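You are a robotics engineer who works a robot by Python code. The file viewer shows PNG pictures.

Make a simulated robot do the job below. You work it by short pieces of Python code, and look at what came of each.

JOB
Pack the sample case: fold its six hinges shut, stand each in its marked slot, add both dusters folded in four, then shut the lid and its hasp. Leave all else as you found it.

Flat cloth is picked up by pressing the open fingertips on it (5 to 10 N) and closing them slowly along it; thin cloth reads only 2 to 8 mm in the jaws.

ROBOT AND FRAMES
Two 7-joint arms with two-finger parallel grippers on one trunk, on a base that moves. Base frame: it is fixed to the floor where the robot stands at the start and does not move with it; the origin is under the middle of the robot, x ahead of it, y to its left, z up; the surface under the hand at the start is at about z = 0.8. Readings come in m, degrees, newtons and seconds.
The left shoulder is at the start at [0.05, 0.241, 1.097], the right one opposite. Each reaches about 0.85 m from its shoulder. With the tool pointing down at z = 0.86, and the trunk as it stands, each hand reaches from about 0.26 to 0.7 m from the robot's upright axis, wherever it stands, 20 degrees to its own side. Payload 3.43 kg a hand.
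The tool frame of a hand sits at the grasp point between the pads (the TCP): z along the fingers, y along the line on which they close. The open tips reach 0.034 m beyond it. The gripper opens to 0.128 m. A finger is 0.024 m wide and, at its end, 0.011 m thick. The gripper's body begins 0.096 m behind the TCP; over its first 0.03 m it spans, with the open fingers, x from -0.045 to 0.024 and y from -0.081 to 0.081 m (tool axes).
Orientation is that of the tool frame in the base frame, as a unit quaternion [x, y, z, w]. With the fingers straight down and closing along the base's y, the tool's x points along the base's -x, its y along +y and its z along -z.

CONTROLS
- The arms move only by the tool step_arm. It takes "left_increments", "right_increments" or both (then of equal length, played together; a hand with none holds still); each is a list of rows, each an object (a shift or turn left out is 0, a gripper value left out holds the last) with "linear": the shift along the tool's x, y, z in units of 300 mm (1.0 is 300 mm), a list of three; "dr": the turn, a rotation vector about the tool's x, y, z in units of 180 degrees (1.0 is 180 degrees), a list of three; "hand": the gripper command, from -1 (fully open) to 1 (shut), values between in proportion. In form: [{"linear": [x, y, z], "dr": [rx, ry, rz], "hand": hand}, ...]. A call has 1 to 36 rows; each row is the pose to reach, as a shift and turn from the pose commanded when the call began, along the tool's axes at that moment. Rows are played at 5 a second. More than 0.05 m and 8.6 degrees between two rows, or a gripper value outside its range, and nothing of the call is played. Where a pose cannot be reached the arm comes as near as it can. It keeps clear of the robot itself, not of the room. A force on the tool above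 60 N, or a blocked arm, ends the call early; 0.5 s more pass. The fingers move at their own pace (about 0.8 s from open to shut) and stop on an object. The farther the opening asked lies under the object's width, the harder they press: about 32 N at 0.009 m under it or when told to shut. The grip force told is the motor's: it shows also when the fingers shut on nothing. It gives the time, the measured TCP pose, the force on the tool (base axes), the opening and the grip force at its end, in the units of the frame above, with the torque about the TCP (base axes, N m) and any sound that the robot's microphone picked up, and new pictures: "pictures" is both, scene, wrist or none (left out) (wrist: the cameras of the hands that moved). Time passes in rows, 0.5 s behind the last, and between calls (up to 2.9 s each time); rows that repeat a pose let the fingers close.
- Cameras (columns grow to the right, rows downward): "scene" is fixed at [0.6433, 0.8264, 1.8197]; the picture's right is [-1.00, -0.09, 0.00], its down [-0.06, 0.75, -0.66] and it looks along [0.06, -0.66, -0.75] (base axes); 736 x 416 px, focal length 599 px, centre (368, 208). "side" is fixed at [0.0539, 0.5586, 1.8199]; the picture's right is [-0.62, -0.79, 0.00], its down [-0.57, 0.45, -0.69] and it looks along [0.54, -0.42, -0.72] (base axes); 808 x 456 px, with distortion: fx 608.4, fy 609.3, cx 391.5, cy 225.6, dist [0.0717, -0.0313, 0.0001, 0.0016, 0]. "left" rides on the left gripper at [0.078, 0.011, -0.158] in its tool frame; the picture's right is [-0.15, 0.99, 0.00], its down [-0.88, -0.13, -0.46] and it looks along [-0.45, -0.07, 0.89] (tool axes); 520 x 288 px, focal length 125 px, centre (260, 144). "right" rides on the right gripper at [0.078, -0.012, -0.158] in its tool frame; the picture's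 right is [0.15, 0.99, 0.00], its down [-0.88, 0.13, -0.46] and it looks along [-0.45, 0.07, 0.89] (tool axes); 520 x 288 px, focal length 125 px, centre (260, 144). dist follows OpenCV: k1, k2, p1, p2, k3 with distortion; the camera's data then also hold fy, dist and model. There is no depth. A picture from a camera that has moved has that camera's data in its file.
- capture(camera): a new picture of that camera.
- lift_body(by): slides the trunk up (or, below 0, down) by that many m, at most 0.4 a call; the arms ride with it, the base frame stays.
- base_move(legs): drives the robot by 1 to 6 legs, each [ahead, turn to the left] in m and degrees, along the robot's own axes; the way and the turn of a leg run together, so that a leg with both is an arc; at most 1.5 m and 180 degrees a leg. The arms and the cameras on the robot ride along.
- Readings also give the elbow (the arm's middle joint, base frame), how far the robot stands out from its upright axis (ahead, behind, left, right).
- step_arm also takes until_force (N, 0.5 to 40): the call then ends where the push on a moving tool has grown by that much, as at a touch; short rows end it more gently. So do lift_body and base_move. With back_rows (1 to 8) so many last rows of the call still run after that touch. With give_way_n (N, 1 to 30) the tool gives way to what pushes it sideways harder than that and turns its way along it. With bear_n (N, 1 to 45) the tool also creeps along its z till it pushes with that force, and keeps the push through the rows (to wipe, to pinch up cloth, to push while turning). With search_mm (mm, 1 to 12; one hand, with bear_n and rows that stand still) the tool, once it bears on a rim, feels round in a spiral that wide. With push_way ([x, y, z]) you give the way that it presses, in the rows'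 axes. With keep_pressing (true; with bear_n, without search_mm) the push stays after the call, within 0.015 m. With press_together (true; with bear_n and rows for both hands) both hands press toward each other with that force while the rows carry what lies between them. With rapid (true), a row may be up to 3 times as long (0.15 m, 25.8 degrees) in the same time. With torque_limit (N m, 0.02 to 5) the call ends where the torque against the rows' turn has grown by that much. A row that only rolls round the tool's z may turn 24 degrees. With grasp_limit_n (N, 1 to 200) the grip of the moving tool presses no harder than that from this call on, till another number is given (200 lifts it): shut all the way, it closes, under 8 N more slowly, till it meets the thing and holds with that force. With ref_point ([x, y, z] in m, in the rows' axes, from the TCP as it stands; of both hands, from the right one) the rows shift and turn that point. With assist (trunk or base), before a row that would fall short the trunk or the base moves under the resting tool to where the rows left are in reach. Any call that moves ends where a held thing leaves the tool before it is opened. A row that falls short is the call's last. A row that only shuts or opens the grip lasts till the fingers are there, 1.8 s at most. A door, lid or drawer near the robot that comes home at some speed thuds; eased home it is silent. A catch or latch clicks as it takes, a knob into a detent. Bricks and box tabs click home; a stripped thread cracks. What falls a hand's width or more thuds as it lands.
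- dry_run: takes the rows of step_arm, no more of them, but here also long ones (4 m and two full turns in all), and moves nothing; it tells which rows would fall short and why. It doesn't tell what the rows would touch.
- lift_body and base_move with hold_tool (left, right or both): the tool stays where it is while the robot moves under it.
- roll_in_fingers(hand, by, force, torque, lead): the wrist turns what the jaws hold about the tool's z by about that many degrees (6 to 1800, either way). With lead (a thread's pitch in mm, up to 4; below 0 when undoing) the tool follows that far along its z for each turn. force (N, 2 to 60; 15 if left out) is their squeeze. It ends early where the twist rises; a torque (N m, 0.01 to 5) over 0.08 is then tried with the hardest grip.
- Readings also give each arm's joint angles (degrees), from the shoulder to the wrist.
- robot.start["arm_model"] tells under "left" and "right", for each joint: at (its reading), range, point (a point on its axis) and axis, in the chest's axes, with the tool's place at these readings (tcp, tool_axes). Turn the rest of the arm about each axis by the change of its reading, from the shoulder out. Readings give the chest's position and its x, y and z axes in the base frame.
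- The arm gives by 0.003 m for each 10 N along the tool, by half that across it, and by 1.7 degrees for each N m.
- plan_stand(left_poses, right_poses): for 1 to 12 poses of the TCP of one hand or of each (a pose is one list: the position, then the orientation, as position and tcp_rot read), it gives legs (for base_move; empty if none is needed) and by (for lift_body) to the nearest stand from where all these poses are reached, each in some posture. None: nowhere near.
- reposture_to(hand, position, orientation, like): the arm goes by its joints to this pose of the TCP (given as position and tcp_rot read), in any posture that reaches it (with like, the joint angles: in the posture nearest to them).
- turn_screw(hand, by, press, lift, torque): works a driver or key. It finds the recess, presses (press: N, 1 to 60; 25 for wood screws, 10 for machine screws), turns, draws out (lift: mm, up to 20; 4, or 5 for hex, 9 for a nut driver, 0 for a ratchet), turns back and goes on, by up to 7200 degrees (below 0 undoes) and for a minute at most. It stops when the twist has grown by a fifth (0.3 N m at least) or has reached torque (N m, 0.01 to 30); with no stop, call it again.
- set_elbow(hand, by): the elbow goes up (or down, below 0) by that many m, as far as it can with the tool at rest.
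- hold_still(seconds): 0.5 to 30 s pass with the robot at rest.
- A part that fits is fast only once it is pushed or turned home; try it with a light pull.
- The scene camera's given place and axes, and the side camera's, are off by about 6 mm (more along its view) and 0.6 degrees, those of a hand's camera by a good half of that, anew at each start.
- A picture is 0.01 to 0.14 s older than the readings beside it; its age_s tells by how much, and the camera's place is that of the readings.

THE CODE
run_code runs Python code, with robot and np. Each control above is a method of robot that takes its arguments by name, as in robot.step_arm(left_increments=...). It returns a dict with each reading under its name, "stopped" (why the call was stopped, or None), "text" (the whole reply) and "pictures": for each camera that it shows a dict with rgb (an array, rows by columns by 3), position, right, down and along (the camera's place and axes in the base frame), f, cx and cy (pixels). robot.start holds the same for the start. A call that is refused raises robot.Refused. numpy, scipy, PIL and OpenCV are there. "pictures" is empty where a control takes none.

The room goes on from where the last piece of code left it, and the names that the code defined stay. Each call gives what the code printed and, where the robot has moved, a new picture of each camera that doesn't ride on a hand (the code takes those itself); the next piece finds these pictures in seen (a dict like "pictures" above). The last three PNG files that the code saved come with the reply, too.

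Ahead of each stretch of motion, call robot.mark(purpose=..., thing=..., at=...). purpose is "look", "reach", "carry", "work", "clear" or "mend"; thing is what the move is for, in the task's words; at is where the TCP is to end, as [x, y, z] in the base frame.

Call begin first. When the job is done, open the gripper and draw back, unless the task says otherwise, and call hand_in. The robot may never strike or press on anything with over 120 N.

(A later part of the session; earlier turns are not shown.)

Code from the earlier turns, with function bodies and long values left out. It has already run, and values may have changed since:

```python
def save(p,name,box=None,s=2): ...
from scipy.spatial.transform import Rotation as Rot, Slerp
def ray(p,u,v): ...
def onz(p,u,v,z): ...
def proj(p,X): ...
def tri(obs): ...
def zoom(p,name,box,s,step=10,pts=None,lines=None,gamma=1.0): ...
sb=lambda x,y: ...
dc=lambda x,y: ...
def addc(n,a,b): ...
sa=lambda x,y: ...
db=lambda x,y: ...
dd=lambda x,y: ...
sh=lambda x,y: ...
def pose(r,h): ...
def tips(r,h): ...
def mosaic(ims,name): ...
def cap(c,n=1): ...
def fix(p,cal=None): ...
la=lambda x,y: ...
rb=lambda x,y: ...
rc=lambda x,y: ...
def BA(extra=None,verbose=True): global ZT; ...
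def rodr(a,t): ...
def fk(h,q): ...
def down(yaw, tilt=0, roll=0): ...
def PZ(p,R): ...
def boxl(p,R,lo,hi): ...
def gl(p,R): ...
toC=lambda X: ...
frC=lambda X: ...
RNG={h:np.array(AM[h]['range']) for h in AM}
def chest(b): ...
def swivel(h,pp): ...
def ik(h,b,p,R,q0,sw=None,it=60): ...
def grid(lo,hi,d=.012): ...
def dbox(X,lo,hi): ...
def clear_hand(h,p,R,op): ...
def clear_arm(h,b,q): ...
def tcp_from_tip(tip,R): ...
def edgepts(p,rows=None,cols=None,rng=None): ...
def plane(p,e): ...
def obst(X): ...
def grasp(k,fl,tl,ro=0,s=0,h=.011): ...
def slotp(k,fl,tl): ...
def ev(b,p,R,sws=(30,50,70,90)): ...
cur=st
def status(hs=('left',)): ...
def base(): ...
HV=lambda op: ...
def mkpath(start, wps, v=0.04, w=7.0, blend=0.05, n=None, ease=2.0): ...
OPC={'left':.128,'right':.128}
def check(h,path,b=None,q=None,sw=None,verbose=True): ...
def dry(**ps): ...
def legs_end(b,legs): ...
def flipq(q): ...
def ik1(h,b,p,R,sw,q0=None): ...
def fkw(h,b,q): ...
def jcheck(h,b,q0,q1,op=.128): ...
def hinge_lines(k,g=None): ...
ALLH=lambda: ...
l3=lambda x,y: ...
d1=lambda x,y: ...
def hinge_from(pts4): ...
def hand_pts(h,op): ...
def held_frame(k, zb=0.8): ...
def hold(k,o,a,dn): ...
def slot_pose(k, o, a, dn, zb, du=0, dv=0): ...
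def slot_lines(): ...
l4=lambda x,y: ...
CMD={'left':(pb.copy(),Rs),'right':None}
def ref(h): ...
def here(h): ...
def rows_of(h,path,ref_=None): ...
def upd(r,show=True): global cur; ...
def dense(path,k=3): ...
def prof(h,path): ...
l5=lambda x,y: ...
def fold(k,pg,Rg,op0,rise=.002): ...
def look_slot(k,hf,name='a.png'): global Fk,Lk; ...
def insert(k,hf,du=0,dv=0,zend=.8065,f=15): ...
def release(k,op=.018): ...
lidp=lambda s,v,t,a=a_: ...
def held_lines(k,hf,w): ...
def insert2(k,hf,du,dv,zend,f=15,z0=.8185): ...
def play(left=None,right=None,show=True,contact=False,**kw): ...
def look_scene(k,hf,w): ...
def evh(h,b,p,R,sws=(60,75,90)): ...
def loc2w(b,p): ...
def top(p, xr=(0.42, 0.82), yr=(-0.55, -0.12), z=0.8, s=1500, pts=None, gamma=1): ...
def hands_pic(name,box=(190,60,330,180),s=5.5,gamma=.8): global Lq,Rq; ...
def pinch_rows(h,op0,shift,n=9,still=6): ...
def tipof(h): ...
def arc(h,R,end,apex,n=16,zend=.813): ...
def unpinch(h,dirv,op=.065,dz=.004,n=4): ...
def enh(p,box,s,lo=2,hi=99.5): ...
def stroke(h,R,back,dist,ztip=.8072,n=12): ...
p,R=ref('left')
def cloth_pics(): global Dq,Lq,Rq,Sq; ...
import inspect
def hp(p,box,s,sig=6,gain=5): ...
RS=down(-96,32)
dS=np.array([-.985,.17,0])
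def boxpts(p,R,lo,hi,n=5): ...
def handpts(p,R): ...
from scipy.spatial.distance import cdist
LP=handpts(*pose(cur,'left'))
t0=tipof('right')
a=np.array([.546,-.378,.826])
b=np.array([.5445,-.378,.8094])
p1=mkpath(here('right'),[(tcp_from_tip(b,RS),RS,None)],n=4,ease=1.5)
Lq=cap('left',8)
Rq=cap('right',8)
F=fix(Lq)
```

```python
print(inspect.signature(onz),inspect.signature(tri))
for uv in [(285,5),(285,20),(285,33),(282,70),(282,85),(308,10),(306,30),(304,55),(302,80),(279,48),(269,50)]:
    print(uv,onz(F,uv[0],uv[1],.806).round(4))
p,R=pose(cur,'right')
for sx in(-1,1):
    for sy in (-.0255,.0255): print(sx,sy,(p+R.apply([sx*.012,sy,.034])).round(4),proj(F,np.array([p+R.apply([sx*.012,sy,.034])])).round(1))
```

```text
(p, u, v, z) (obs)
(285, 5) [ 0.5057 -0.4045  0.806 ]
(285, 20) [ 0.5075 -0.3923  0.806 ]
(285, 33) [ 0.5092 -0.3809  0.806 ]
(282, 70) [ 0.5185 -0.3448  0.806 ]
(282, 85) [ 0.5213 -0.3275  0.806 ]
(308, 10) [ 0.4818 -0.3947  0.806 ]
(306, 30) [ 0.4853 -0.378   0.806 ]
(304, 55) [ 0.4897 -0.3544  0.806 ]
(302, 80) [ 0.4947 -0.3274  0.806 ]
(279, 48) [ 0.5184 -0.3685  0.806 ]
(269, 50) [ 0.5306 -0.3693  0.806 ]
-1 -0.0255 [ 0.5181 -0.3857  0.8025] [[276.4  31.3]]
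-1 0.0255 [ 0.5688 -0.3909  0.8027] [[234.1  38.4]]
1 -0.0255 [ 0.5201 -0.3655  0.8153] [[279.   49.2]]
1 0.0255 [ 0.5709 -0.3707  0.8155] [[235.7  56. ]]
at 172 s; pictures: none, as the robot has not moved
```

```python
b1=b+dS*.003+[0,0,-.0008]; b2=b+dS*.0155+[0,0,-.0008]
p1=mkpath(here('right'),[(tcp_from_tip(b1,RS),RS,None),(tcp_from_tip(b2,RS),RS,None)],n=6,ease=1.5,blend=.002)
robot.mark(purpose='mend',thing='yellow duster: curled hem',at=list(p1[-1][0]))
r=play(right=p1,contact=True); status(('right',))
print(tipof('right'),pose(cur,'right')[0]-CMD['right'][0])
Lq=cap('left',8);Rq=cap('right',8)
mosaic([zoom(fix(Lq),None,(250,0,330,100),9),zoom(fix(Rq),None,(200,80,280,180),9)],'a.png')
```

```text
right [0.5266, -0.3931, 0.8374] F [0.1, -0.7, -1.2] T [0.25, 0.09, 0.14] op 0.0285 grip 0.0 q [66.1, 65.6, -100.0, 117.3, -91.5, 41.0, -44.1] sw 80
t 174.0 base [0.1857, -0.206, -3.4] chest [0.1873, -0.2038, 1.2235]
[ 0.52857884 -0.37511058  0.80861693] [-7.49184024e-04  1.83554576e-04 -3.36352693e-05]
at 174 s; pictures: scene, side, a.png
```

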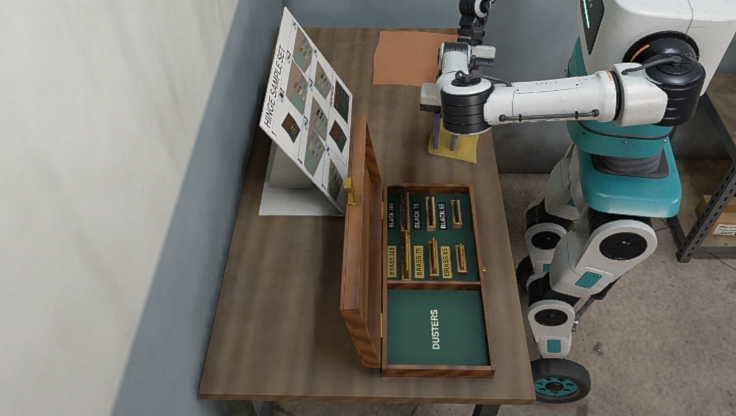

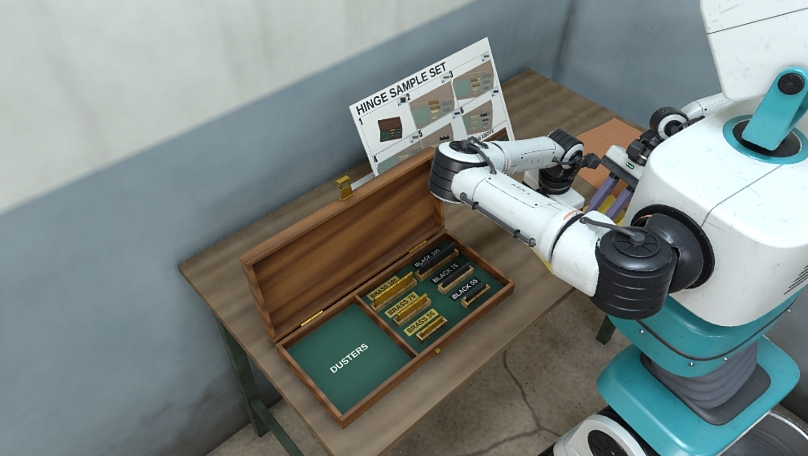

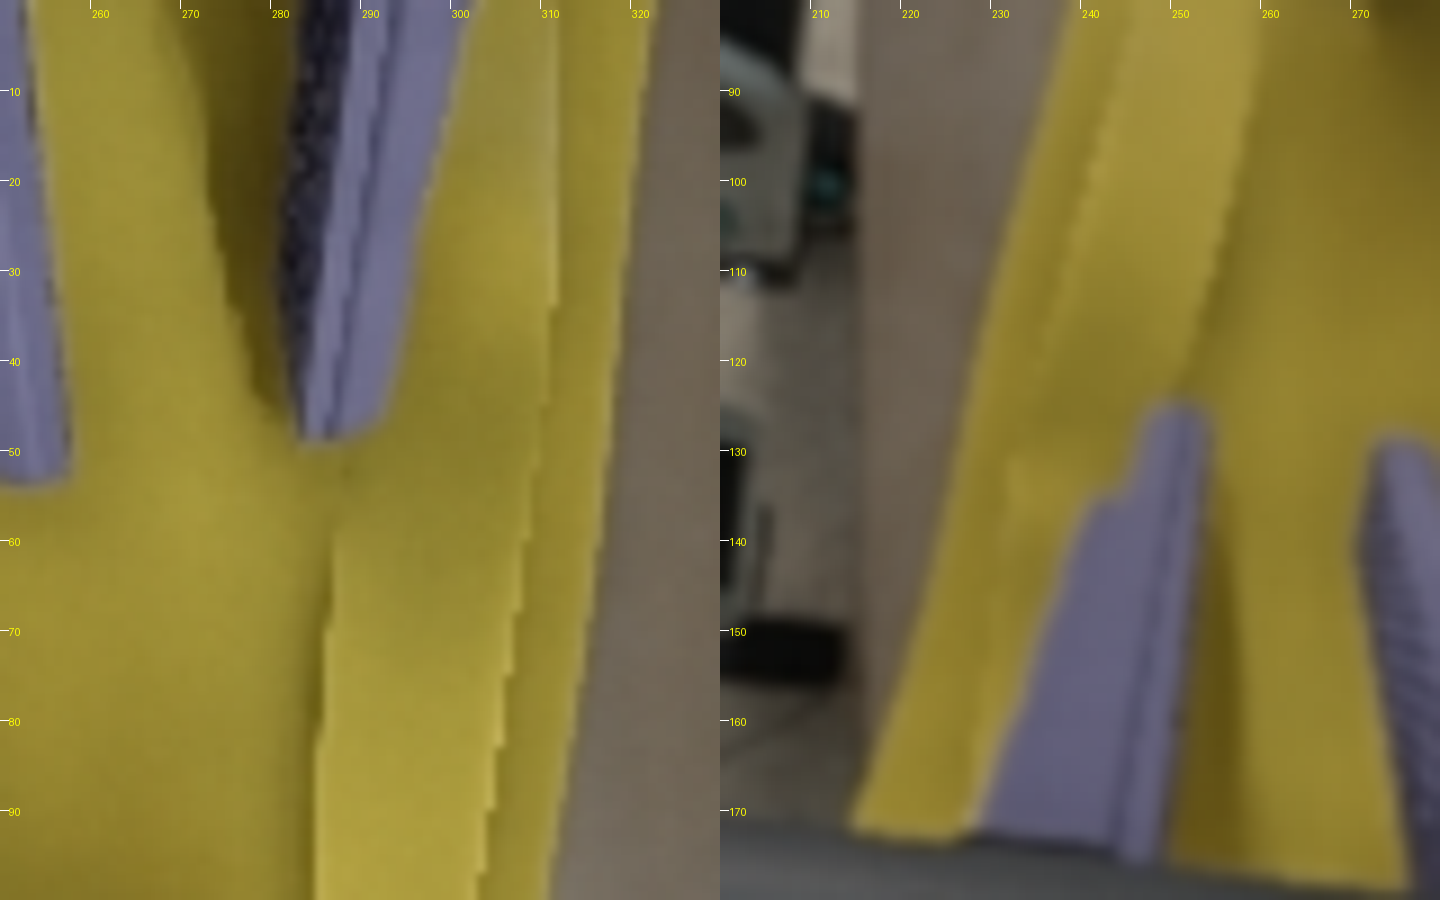

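```python
arcp=[(2.5,4),(5.5,8.5),(10,13),(16,16.5),(23,17.5)]
p1=mkpath(here('right'),[(tcp_from_tip(b2+dS*f/1e3+[0,0,u/1e3],RS),RS,None) for f,u in arcp],n=10,ease=1.5,blend=.002)
robot.mark(purpose='mend',thing='yellow duster: curled hem',at=list(p1[-1][0]))
r=play(right=p1,contact=True); status(('right',))
Lq=cap('left',8);Rq=cap('right',8)
mosaic([zoom(fix(Lq),None,(240,0,345,165),6.5),zoom(fix(Rq),None,(210,40,315,205),6.5)],'a.png')
```

```text
right [0.5046, -0.3894, 0.8547] F [1.0, -1.7, -0.8] T [0.31, 0.23, 0.19] op 0.0285 grip 0.1 q [66.6, 68.9, -99.7, 123.6, -94.7, 42.0, -39.7] sw 81
t 176.7 base [0.1857, -0.206, -3.4] chest [0.1874, -0.2038, 1.2235]
at 177 s; pictures: scene, side, a.png
```

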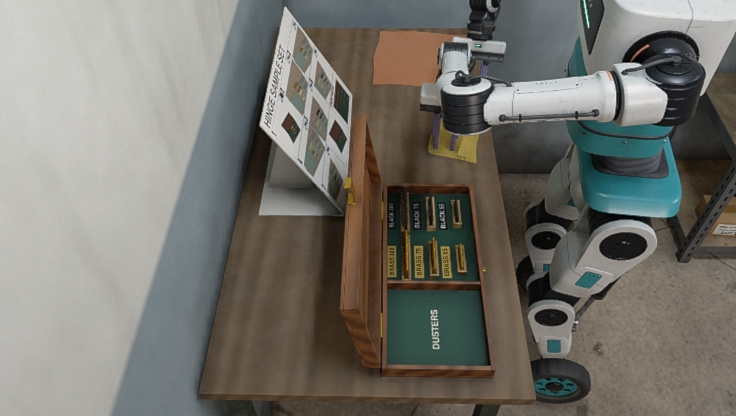

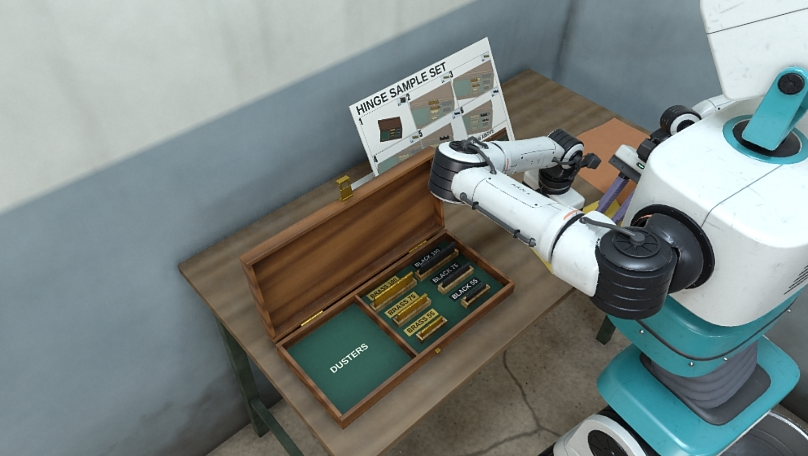

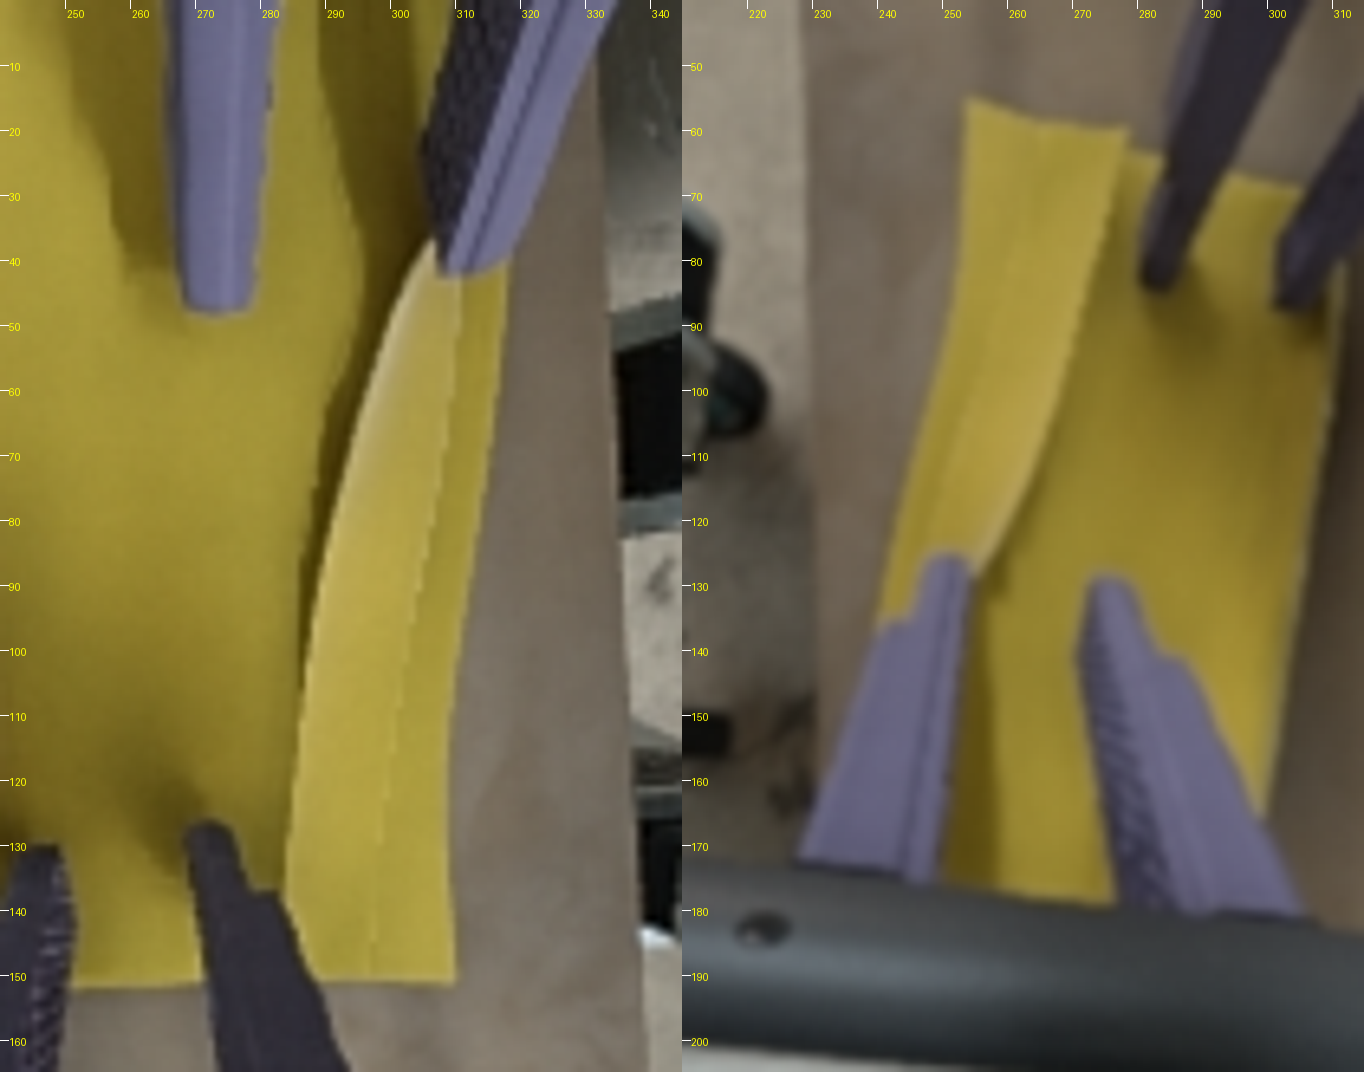

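```python
arcp=[(30,15),(36,10.5),(42,5.5),(48,3)]
p1=mkpath(here('right'),[(tcp_from_tip(b2+dS*f/1e3+[0,0,u/1e3],RS),RS,None) for f,u in arcp],n=7,ease=1.5,blend=.002)
robot.mark(purpose='mend',thing='yellow duster: curled hem',at=list(p1[-1][0]))
r=play(right=p1,contact=True); status(('right',))
Lq=cap('left',8);Rq=cap('right',8)
mosaic([zoom(fix(Lq),None,(240,0,345,165),6.5),zoom(fix(Rq),None,(230,40,335,205),6.5)],'a.png')
```

```text
right [0.4799, -0.3852, 0.8398] F [0.8, -0.9, -0.7] T [0.1, 0.21, 0.21] op 0.0285 grip 0.0 q [63.4, 70.0, -101.4, 126.3, -101.2, 39.2, -36.1] sw 80
t 179.2 base [0.1857, -0.206, -3.4] chest [0.1873, -0.2038, 1.2235]
at 179 s; pictures: scene, side, a.png
```

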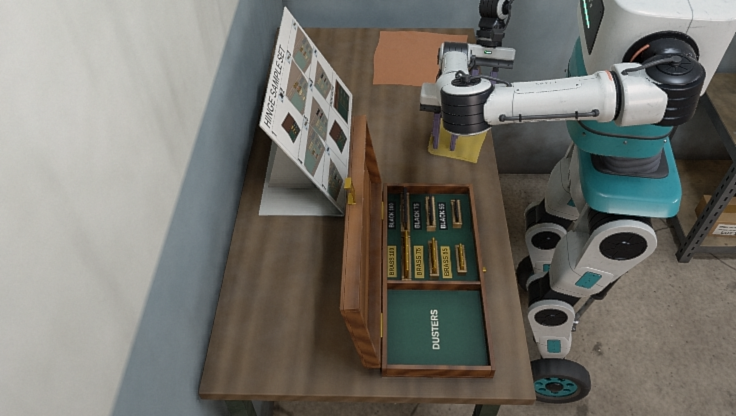

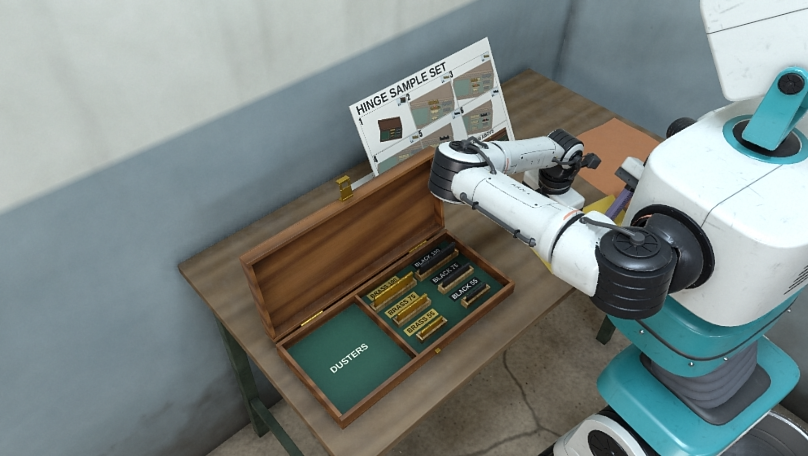

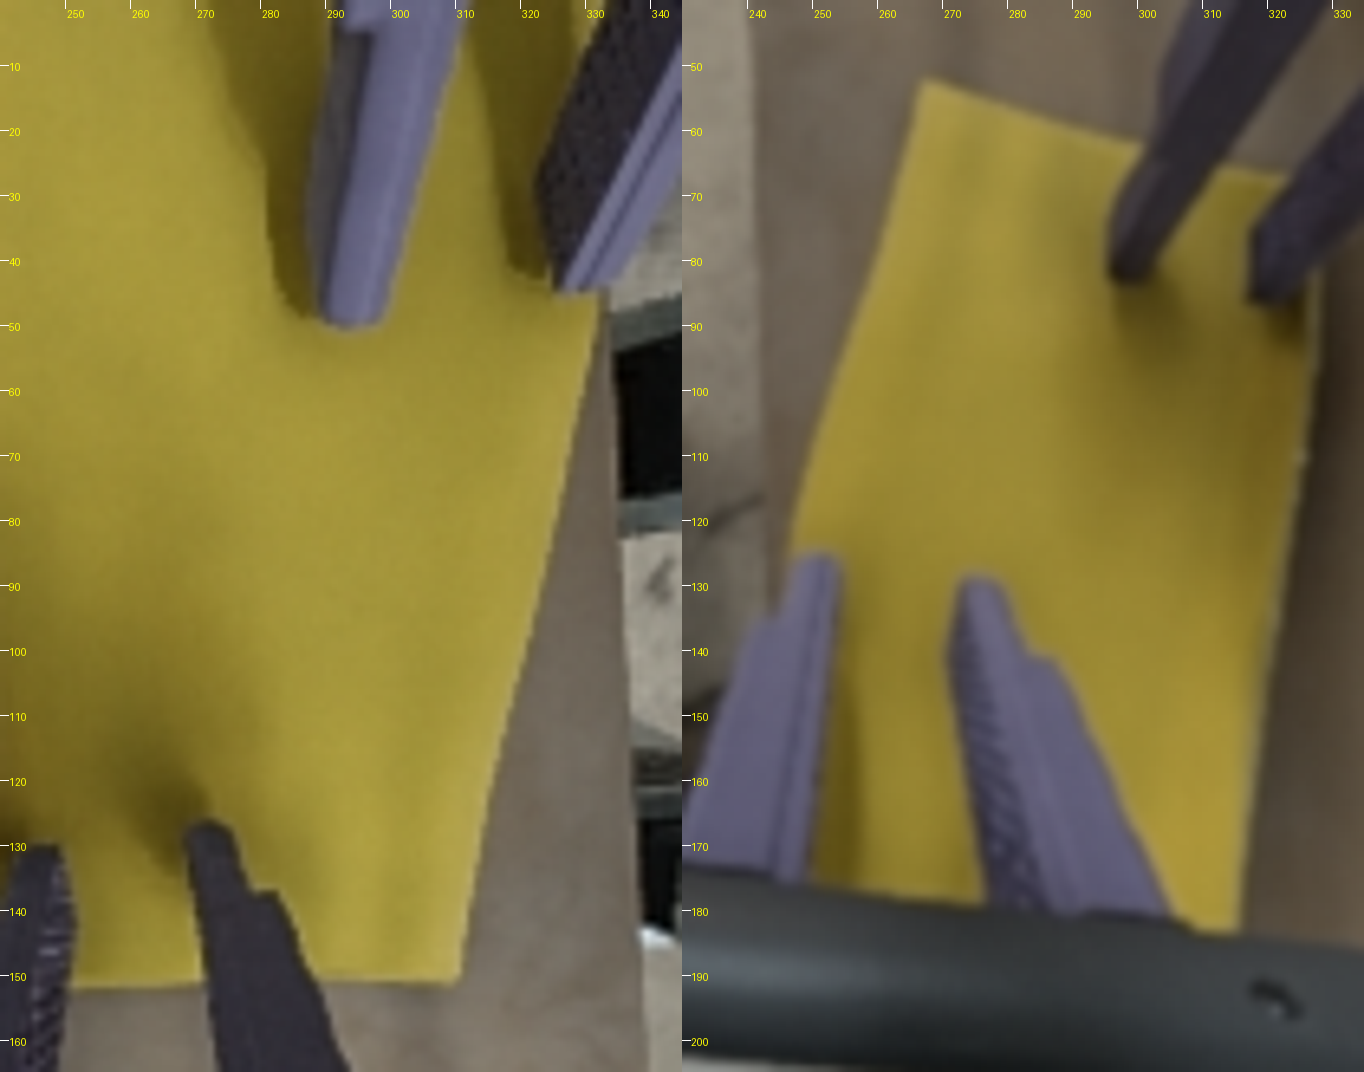

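```python
print(RNG['left'].round(0).tolist()); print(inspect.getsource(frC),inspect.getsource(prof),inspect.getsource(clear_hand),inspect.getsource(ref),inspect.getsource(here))
def leanR(yaw,lean,toward):
    # fingers down at this yaw, hand body leaning toward the horizontal direction 'toward' (deg)
    t=np.array([np.cos(np.radians(toward)),np.sin(np.radians(toward)),0])
    return Rot.from_rotvec(np.cross([0,0,1],t)*np.radians(lean))*down(yaw)
CYD=3.41
for y0,y1 in((169,183.4),(-11,3.4)):
    R0=down(y0); R1=leanR(y1,0,93.4); R2=leanR(y1,30,93.4)
    c0=np.array([.528,-.356,.803])
    pA=mkpath(here('left'),[(pose(cur,'left')[0]+[0,0,.05],None,None),(tcp_from_tip(c0+[0,0,.04],R0),R0,.045),(tcp_from_tip(c0,R0),R0,None)])
    pB=mkpath(pA[-1],[(tcp_from_tip(c0+[0,0,.17],R0),R0,0),(tcp_from_tip(frC([-.1,.06,.975]),R1),R1,0),(tcp_from_tip(frC([-.1,.18,.813]),R2),R2,0)])
    q=check('left',pA); q=check('left',pB,q=q)
```

```text
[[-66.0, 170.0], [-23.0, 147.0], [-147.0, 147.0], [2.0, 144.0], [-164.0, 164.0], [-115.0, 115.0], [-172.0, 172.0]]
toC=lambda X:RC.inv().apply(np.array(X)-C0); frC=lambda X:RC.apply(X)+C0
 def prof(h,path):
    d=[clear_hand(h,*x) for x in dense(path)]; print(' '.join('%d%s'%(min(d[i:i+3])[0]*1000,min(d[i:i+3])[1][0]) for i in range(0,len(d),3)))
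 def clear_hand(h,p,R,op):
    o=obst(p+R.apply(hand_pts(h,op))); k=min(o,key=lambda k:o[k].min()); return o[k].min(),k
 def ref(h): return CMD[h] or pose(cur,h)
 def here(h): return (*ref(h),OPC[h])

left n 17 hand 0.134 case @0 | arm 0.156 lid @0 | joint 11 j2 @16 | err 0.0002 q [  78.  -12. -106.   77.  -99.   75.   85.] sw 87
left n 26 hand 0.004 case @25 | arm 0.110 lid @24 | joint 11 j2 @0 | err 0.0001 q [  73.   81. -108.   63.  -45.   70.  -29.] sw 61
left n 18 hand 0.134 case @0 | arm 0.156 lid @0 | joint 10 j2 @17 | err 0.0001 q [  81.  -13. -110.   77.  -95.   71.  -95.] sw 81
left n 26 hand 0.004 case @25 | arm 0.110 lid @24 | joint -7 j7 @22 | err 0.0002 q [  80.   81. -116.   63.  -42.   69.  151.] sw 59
at 179 s; pictures: none, as the robot has not moved
```

```python
RY=down(169); RO=down(-90)
c0=np.array([.528,-.356,.803])
pl,Rl=pose(cur,'left'); pr,Rr=pose(cur,'right')
N=18
pR=mkpath(here('right'),[(pr+[0,-.01,.045],None,None),(tcp_from_tip([.56,-.56,.87],down(-92,10)),down(-92,10),.06),(tcp_from_tip([.628,-.62,.85],RO),RO,.08)],n=N,blend=.04,ease=1.5)
pL=mkpath((pl,Rl,OPC['left']),[(pl+[0,0,.04],None,None),(tcp_from_tip([.545,-.30,.86],down(125)),down(125),.04),(tcp_from_tip(c0+[0,0,.035],RY),RY,.046)],n=N,blend=.03)
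check('left',pL);check('right',pR);dry(left=pL,right=pR)
print([round(cdist(handpts(a[0],a[1]),handpts(b[0],b[1])).min(),3) for a,b in zip(pL,pR)])
```

```text
left n 18 hand 0.133 case @0 | arm 0.156 lid @0 | joint 12 j2 @17 | err 0.0001 q [  82.  -11. -103.   80.  -96.   77.   86.] sw 86
right n 18 hand 0.214 card @17 | arm 0.321 card @17 | joint 14 j4 @2 | err 0.0001 q [ 80.  64. -96.  92. -95.  76. -65.] sw 83
dry: every row is in reach
[np.float64(0.037), np.float64(0.041), np.float64(0.041), np.float64(0.041), np.float64(0.042), np.float64(0.044), np.float64(0.048), np.float64(0.053), np.float64(0.059), np.float64(0.066), np.float64(0.073), np.float64(0.081), np.float64(0.088), np.float64(0.095), np.float64(0.096), np.float64(0.099), np.float64(0.105), np.float64(0.108)]
at 179 s; pictures: scene, side
```

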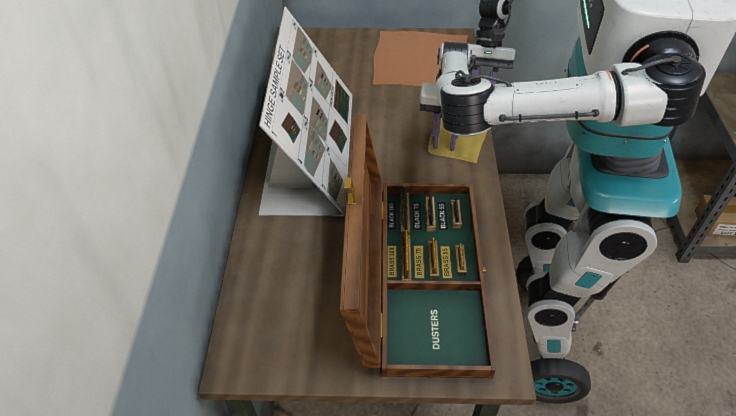

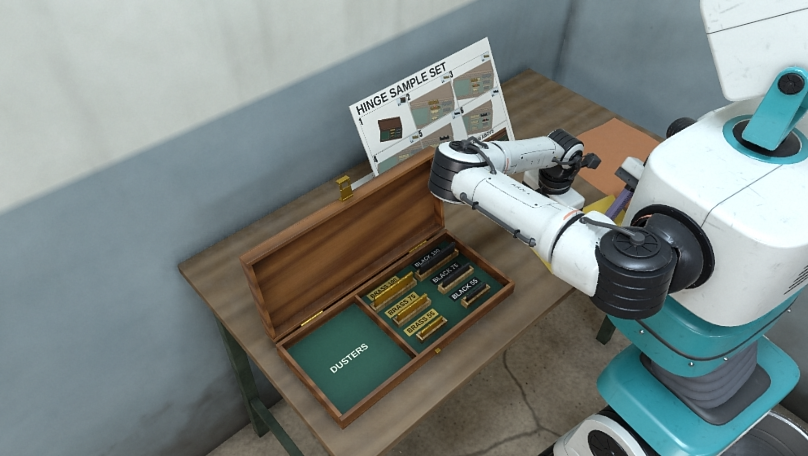

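```python
robot.mark(purpose='reach',thing='yellow duster (middle of the strip)',at=list(pL[-1][0]))
r=play(left=pL,right=pR); status(('left','right'))
Lq=cap('left',8);Rq=cap('right',8);Sq=cap('scene',6)
mosaic([top(Lq,xr=(.40,.68),yr=(-.55,-.17),s=3000,z=.802)],'a.png')
mosaic([zoom(fix(Lq),None,(130,20,390,200),5.5)],'b.png')
mosaic([top(Rq,xr=(.40,.82),yr=(-.65,-.17),s=2000,z=.802)],'c.png')
```

```text
left off target by [-0.0005  0.0001 -0.0012] 0.3
right off target by [ 0.0001 -0.0003 -0.0016] 0.2
left [0.5275, -0.3559, 0.8708] F [-1.0, -2.3, 1.0] T [0.41, 0.04, -0.23] op 0.0452 grip 0.0 q [81.0, -11.2, -102.5, 80.6, -97.2, 78.1, 85.6] sw 87
right [0.6281, -0.6203, 0.8824] F [-1.8, 1.2, -0.6] T [-0.4, -0.27, -0.07] op 0.0788 grip 0.0 q [79.8, 64.1, -95.2, 91.8, -94.8, 75.9, -64.9] sw 83
t 183.3 base [0.1856, -0.206, -3.4] chest [0.1877, -0.2039, 1.2227]
at 183 s; pictures: scene, side, a.png, b.png, c.png
```

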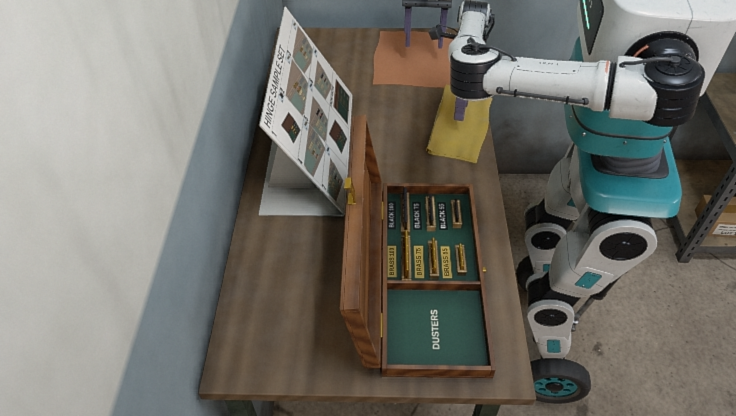

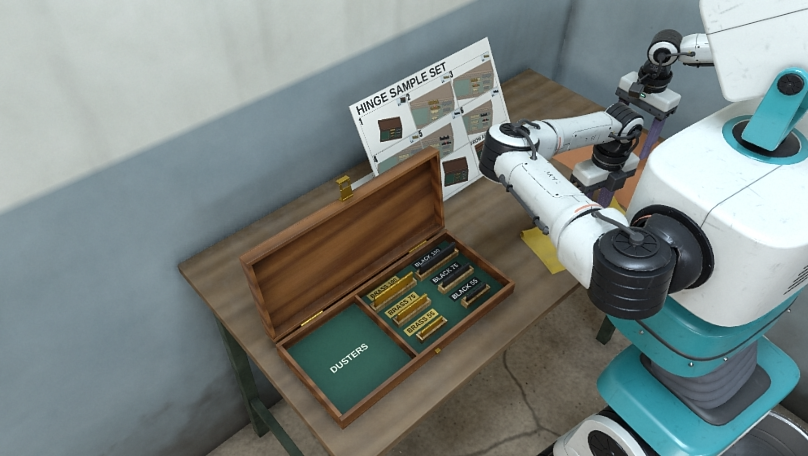

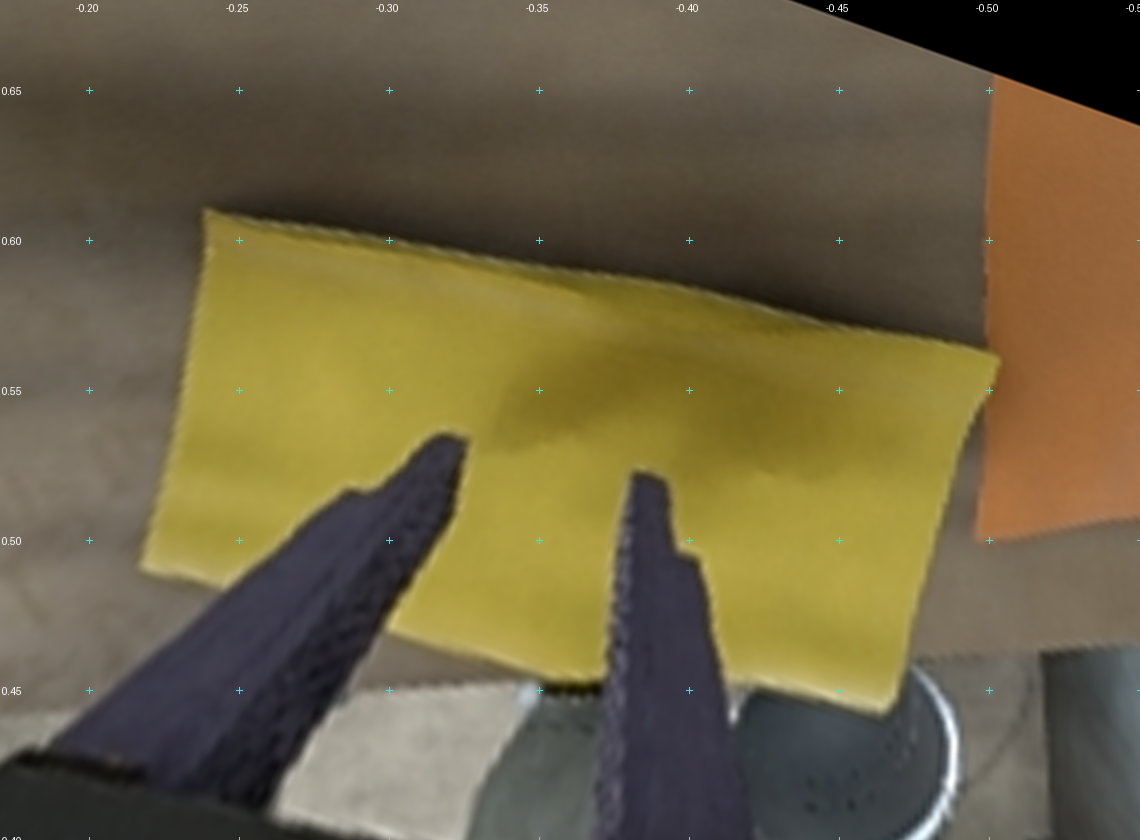

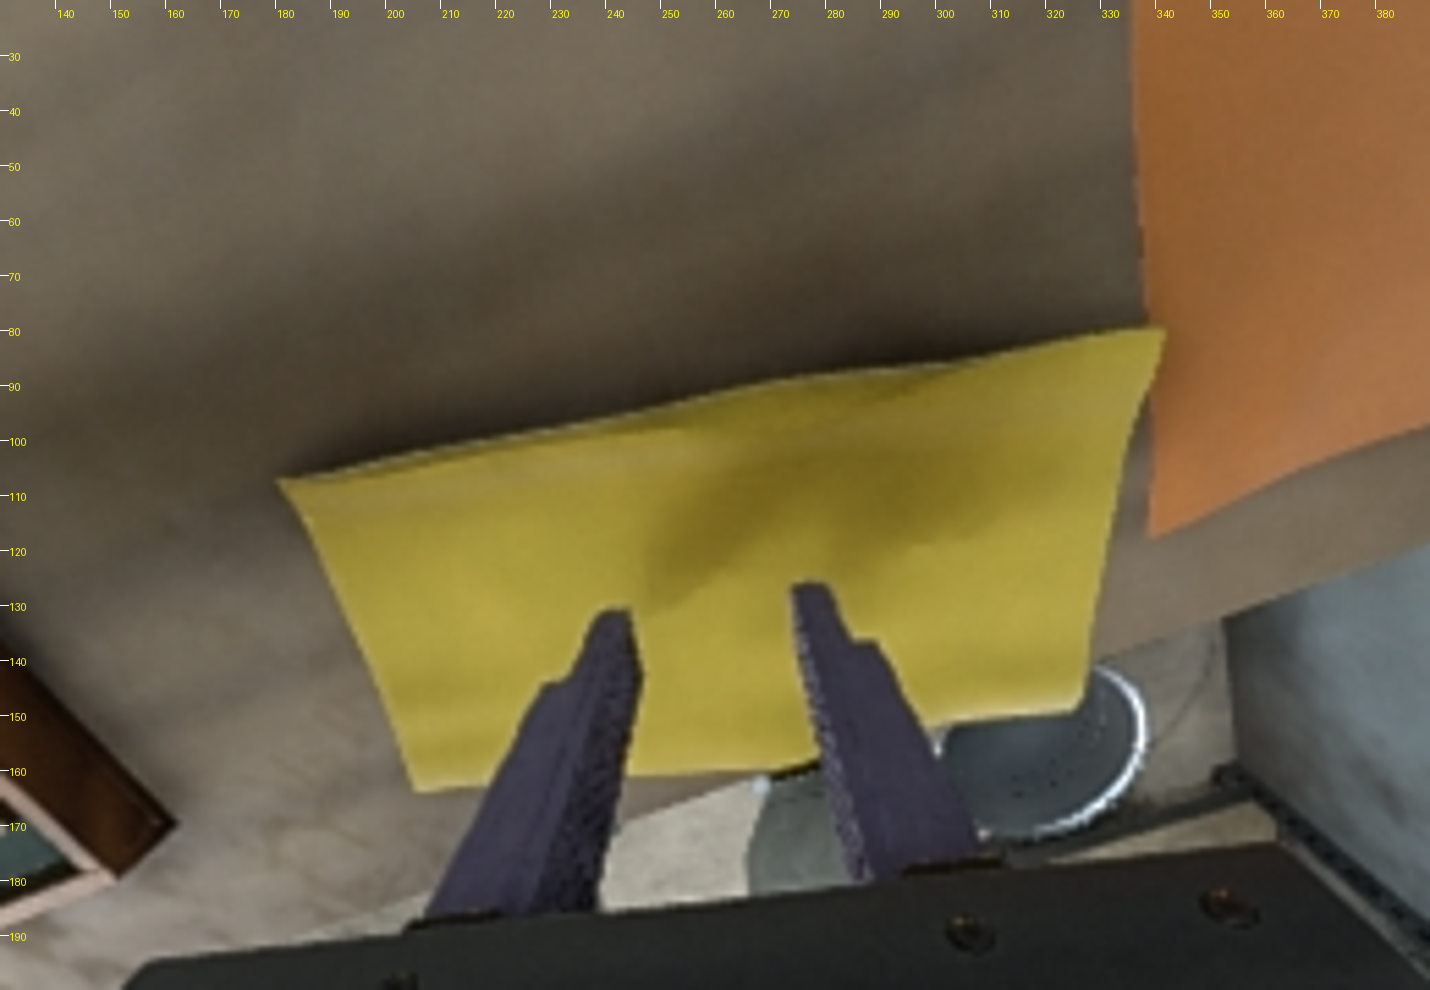

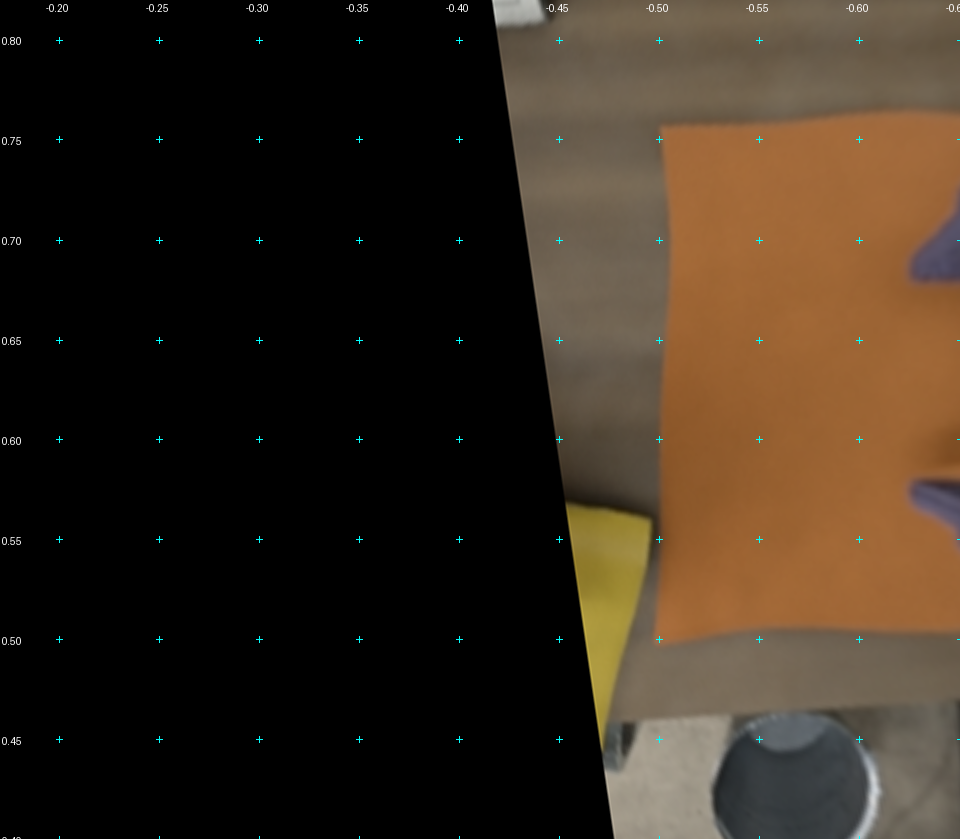

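```python
c0=np.array([.5285,-.3558,.806]); RY=down(168.5)
pL=mkpath(here('left'),[(tcp_from_tip(c0,RY),RY,.043)],n=4,ease=1.5)
robot.mark(purpose='reach',thing='yellow duster (middle of the strip)',at=list(pL[-1][0]))
r=play(left=pL,contact=True)
robot.mark(purpose='work',thing='yellow duster: pinch up the second fold',at=list(pL[-1][0]-[0,0,.004]))
r=play(left=pinch_rows('left',.043,[0,0,0],n=8,still=4),bear_n=7,contact=True); status(('left',))
Lq=cap('left',8);Sq=cap('scene',8)
mosaic([top(Lq,xr=(.40,.68),yr=(-.55,-.17),s=2200,z=.802),enh(Sq,(415,75,505,175),6)],'a.png')
mosaic([zoom(fix(Lq),None,(130,20,390,200),5.5)],'b.png')
```

```text
left [0.5282, -0.356, 0.8356] F [0.0, -1.0, 8.7] T [0.45, 0.09, -0.03] op 0.0027 grip 32.0 q [77.4, -11.9, -105.5, 77.4, -99.7, 74.9, 84.3] sw 88
t 189.3 base [0.1857, -0.206, -3.4] chest [0.1873, -0.2037, 1.2231]
at 189 s; pictures: scene, side, a.png, b.png
```

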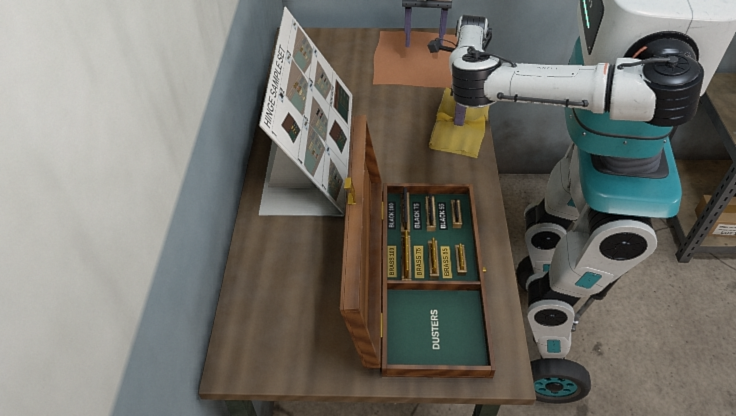

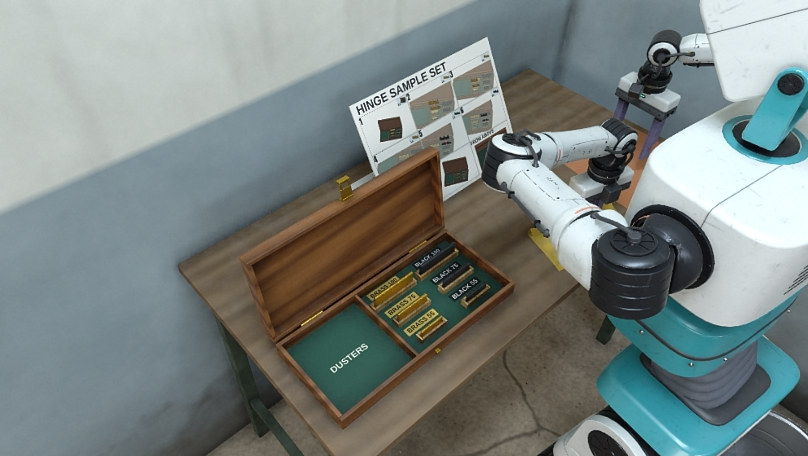

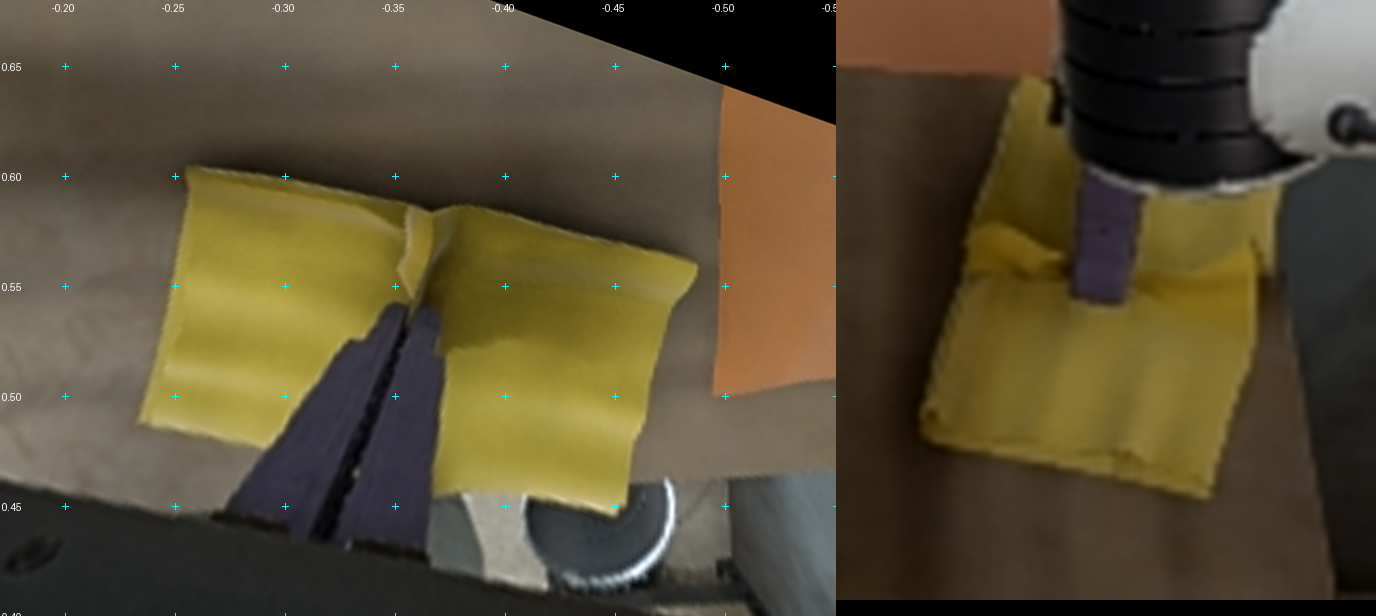

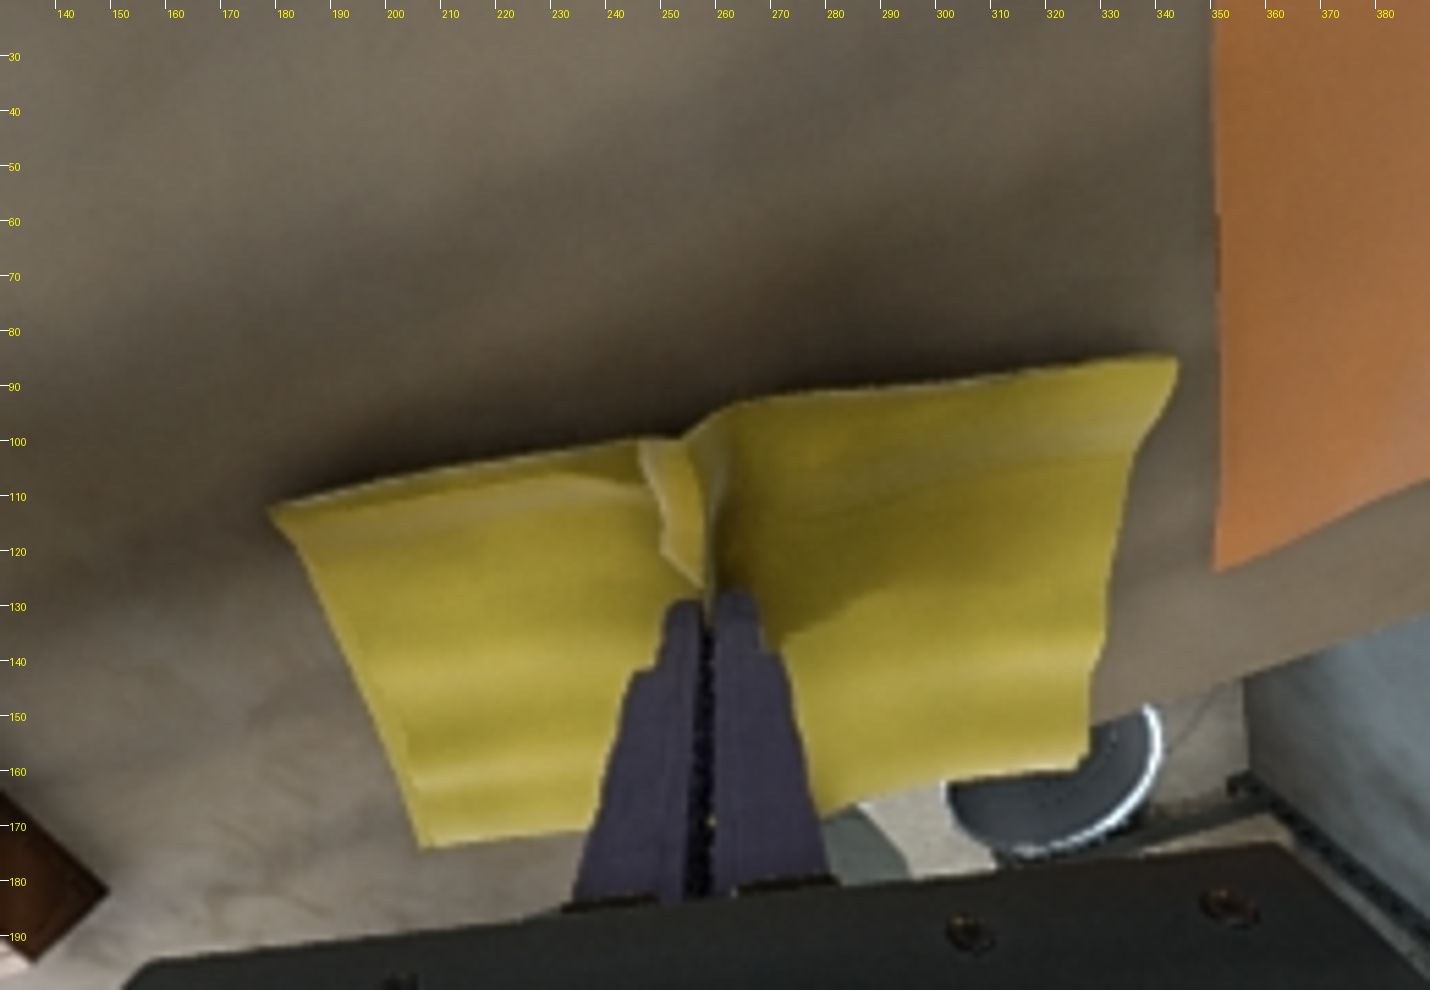

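```python
pl,Rl=pose(cur,'left')
pL=mkpath((pl,Rl,0),[(pl+[.006,0,.07],RY,0)],n=7,ease=2)
robot.mark(purpose='carry',thing='yellow duster',at=list(frC([-.1,.18,.845])))
r=play(left=pL); status(('left',))
Lq=cap('left',8);Sq=cap('scene',8);Dq=cap('side',6);Rq=cap('right',6)
mosaic([enh(Sq,(415,65,505,175),7),enh(Dq,(505,185,595,295),7)],'a.png')
mosaic([zoom(fix(Lq),None,(170,60,350,200),5),zoom(fix(Rq),None,(150,0,290,100),5)],'b.png')
```

```text
left off target by [-0.0001  0.0011 -0.0028] 0.1
left [0.5341, -0.3549, 0.9028] F [1.0, -1.4, 0.9] T [0.22, 0.2, -0.32] op 0.0027 grip 32.1 q [84.0, -10.2, -99.5, 81.8, -94.7, 80.8, 84.8] sw 87
t 191.2 base [0.1857, -0.206, -3.4] chest [0.1877, -0.2038, 1.223]
at 191 s; pictures: scene, side, a.png, b.png
```

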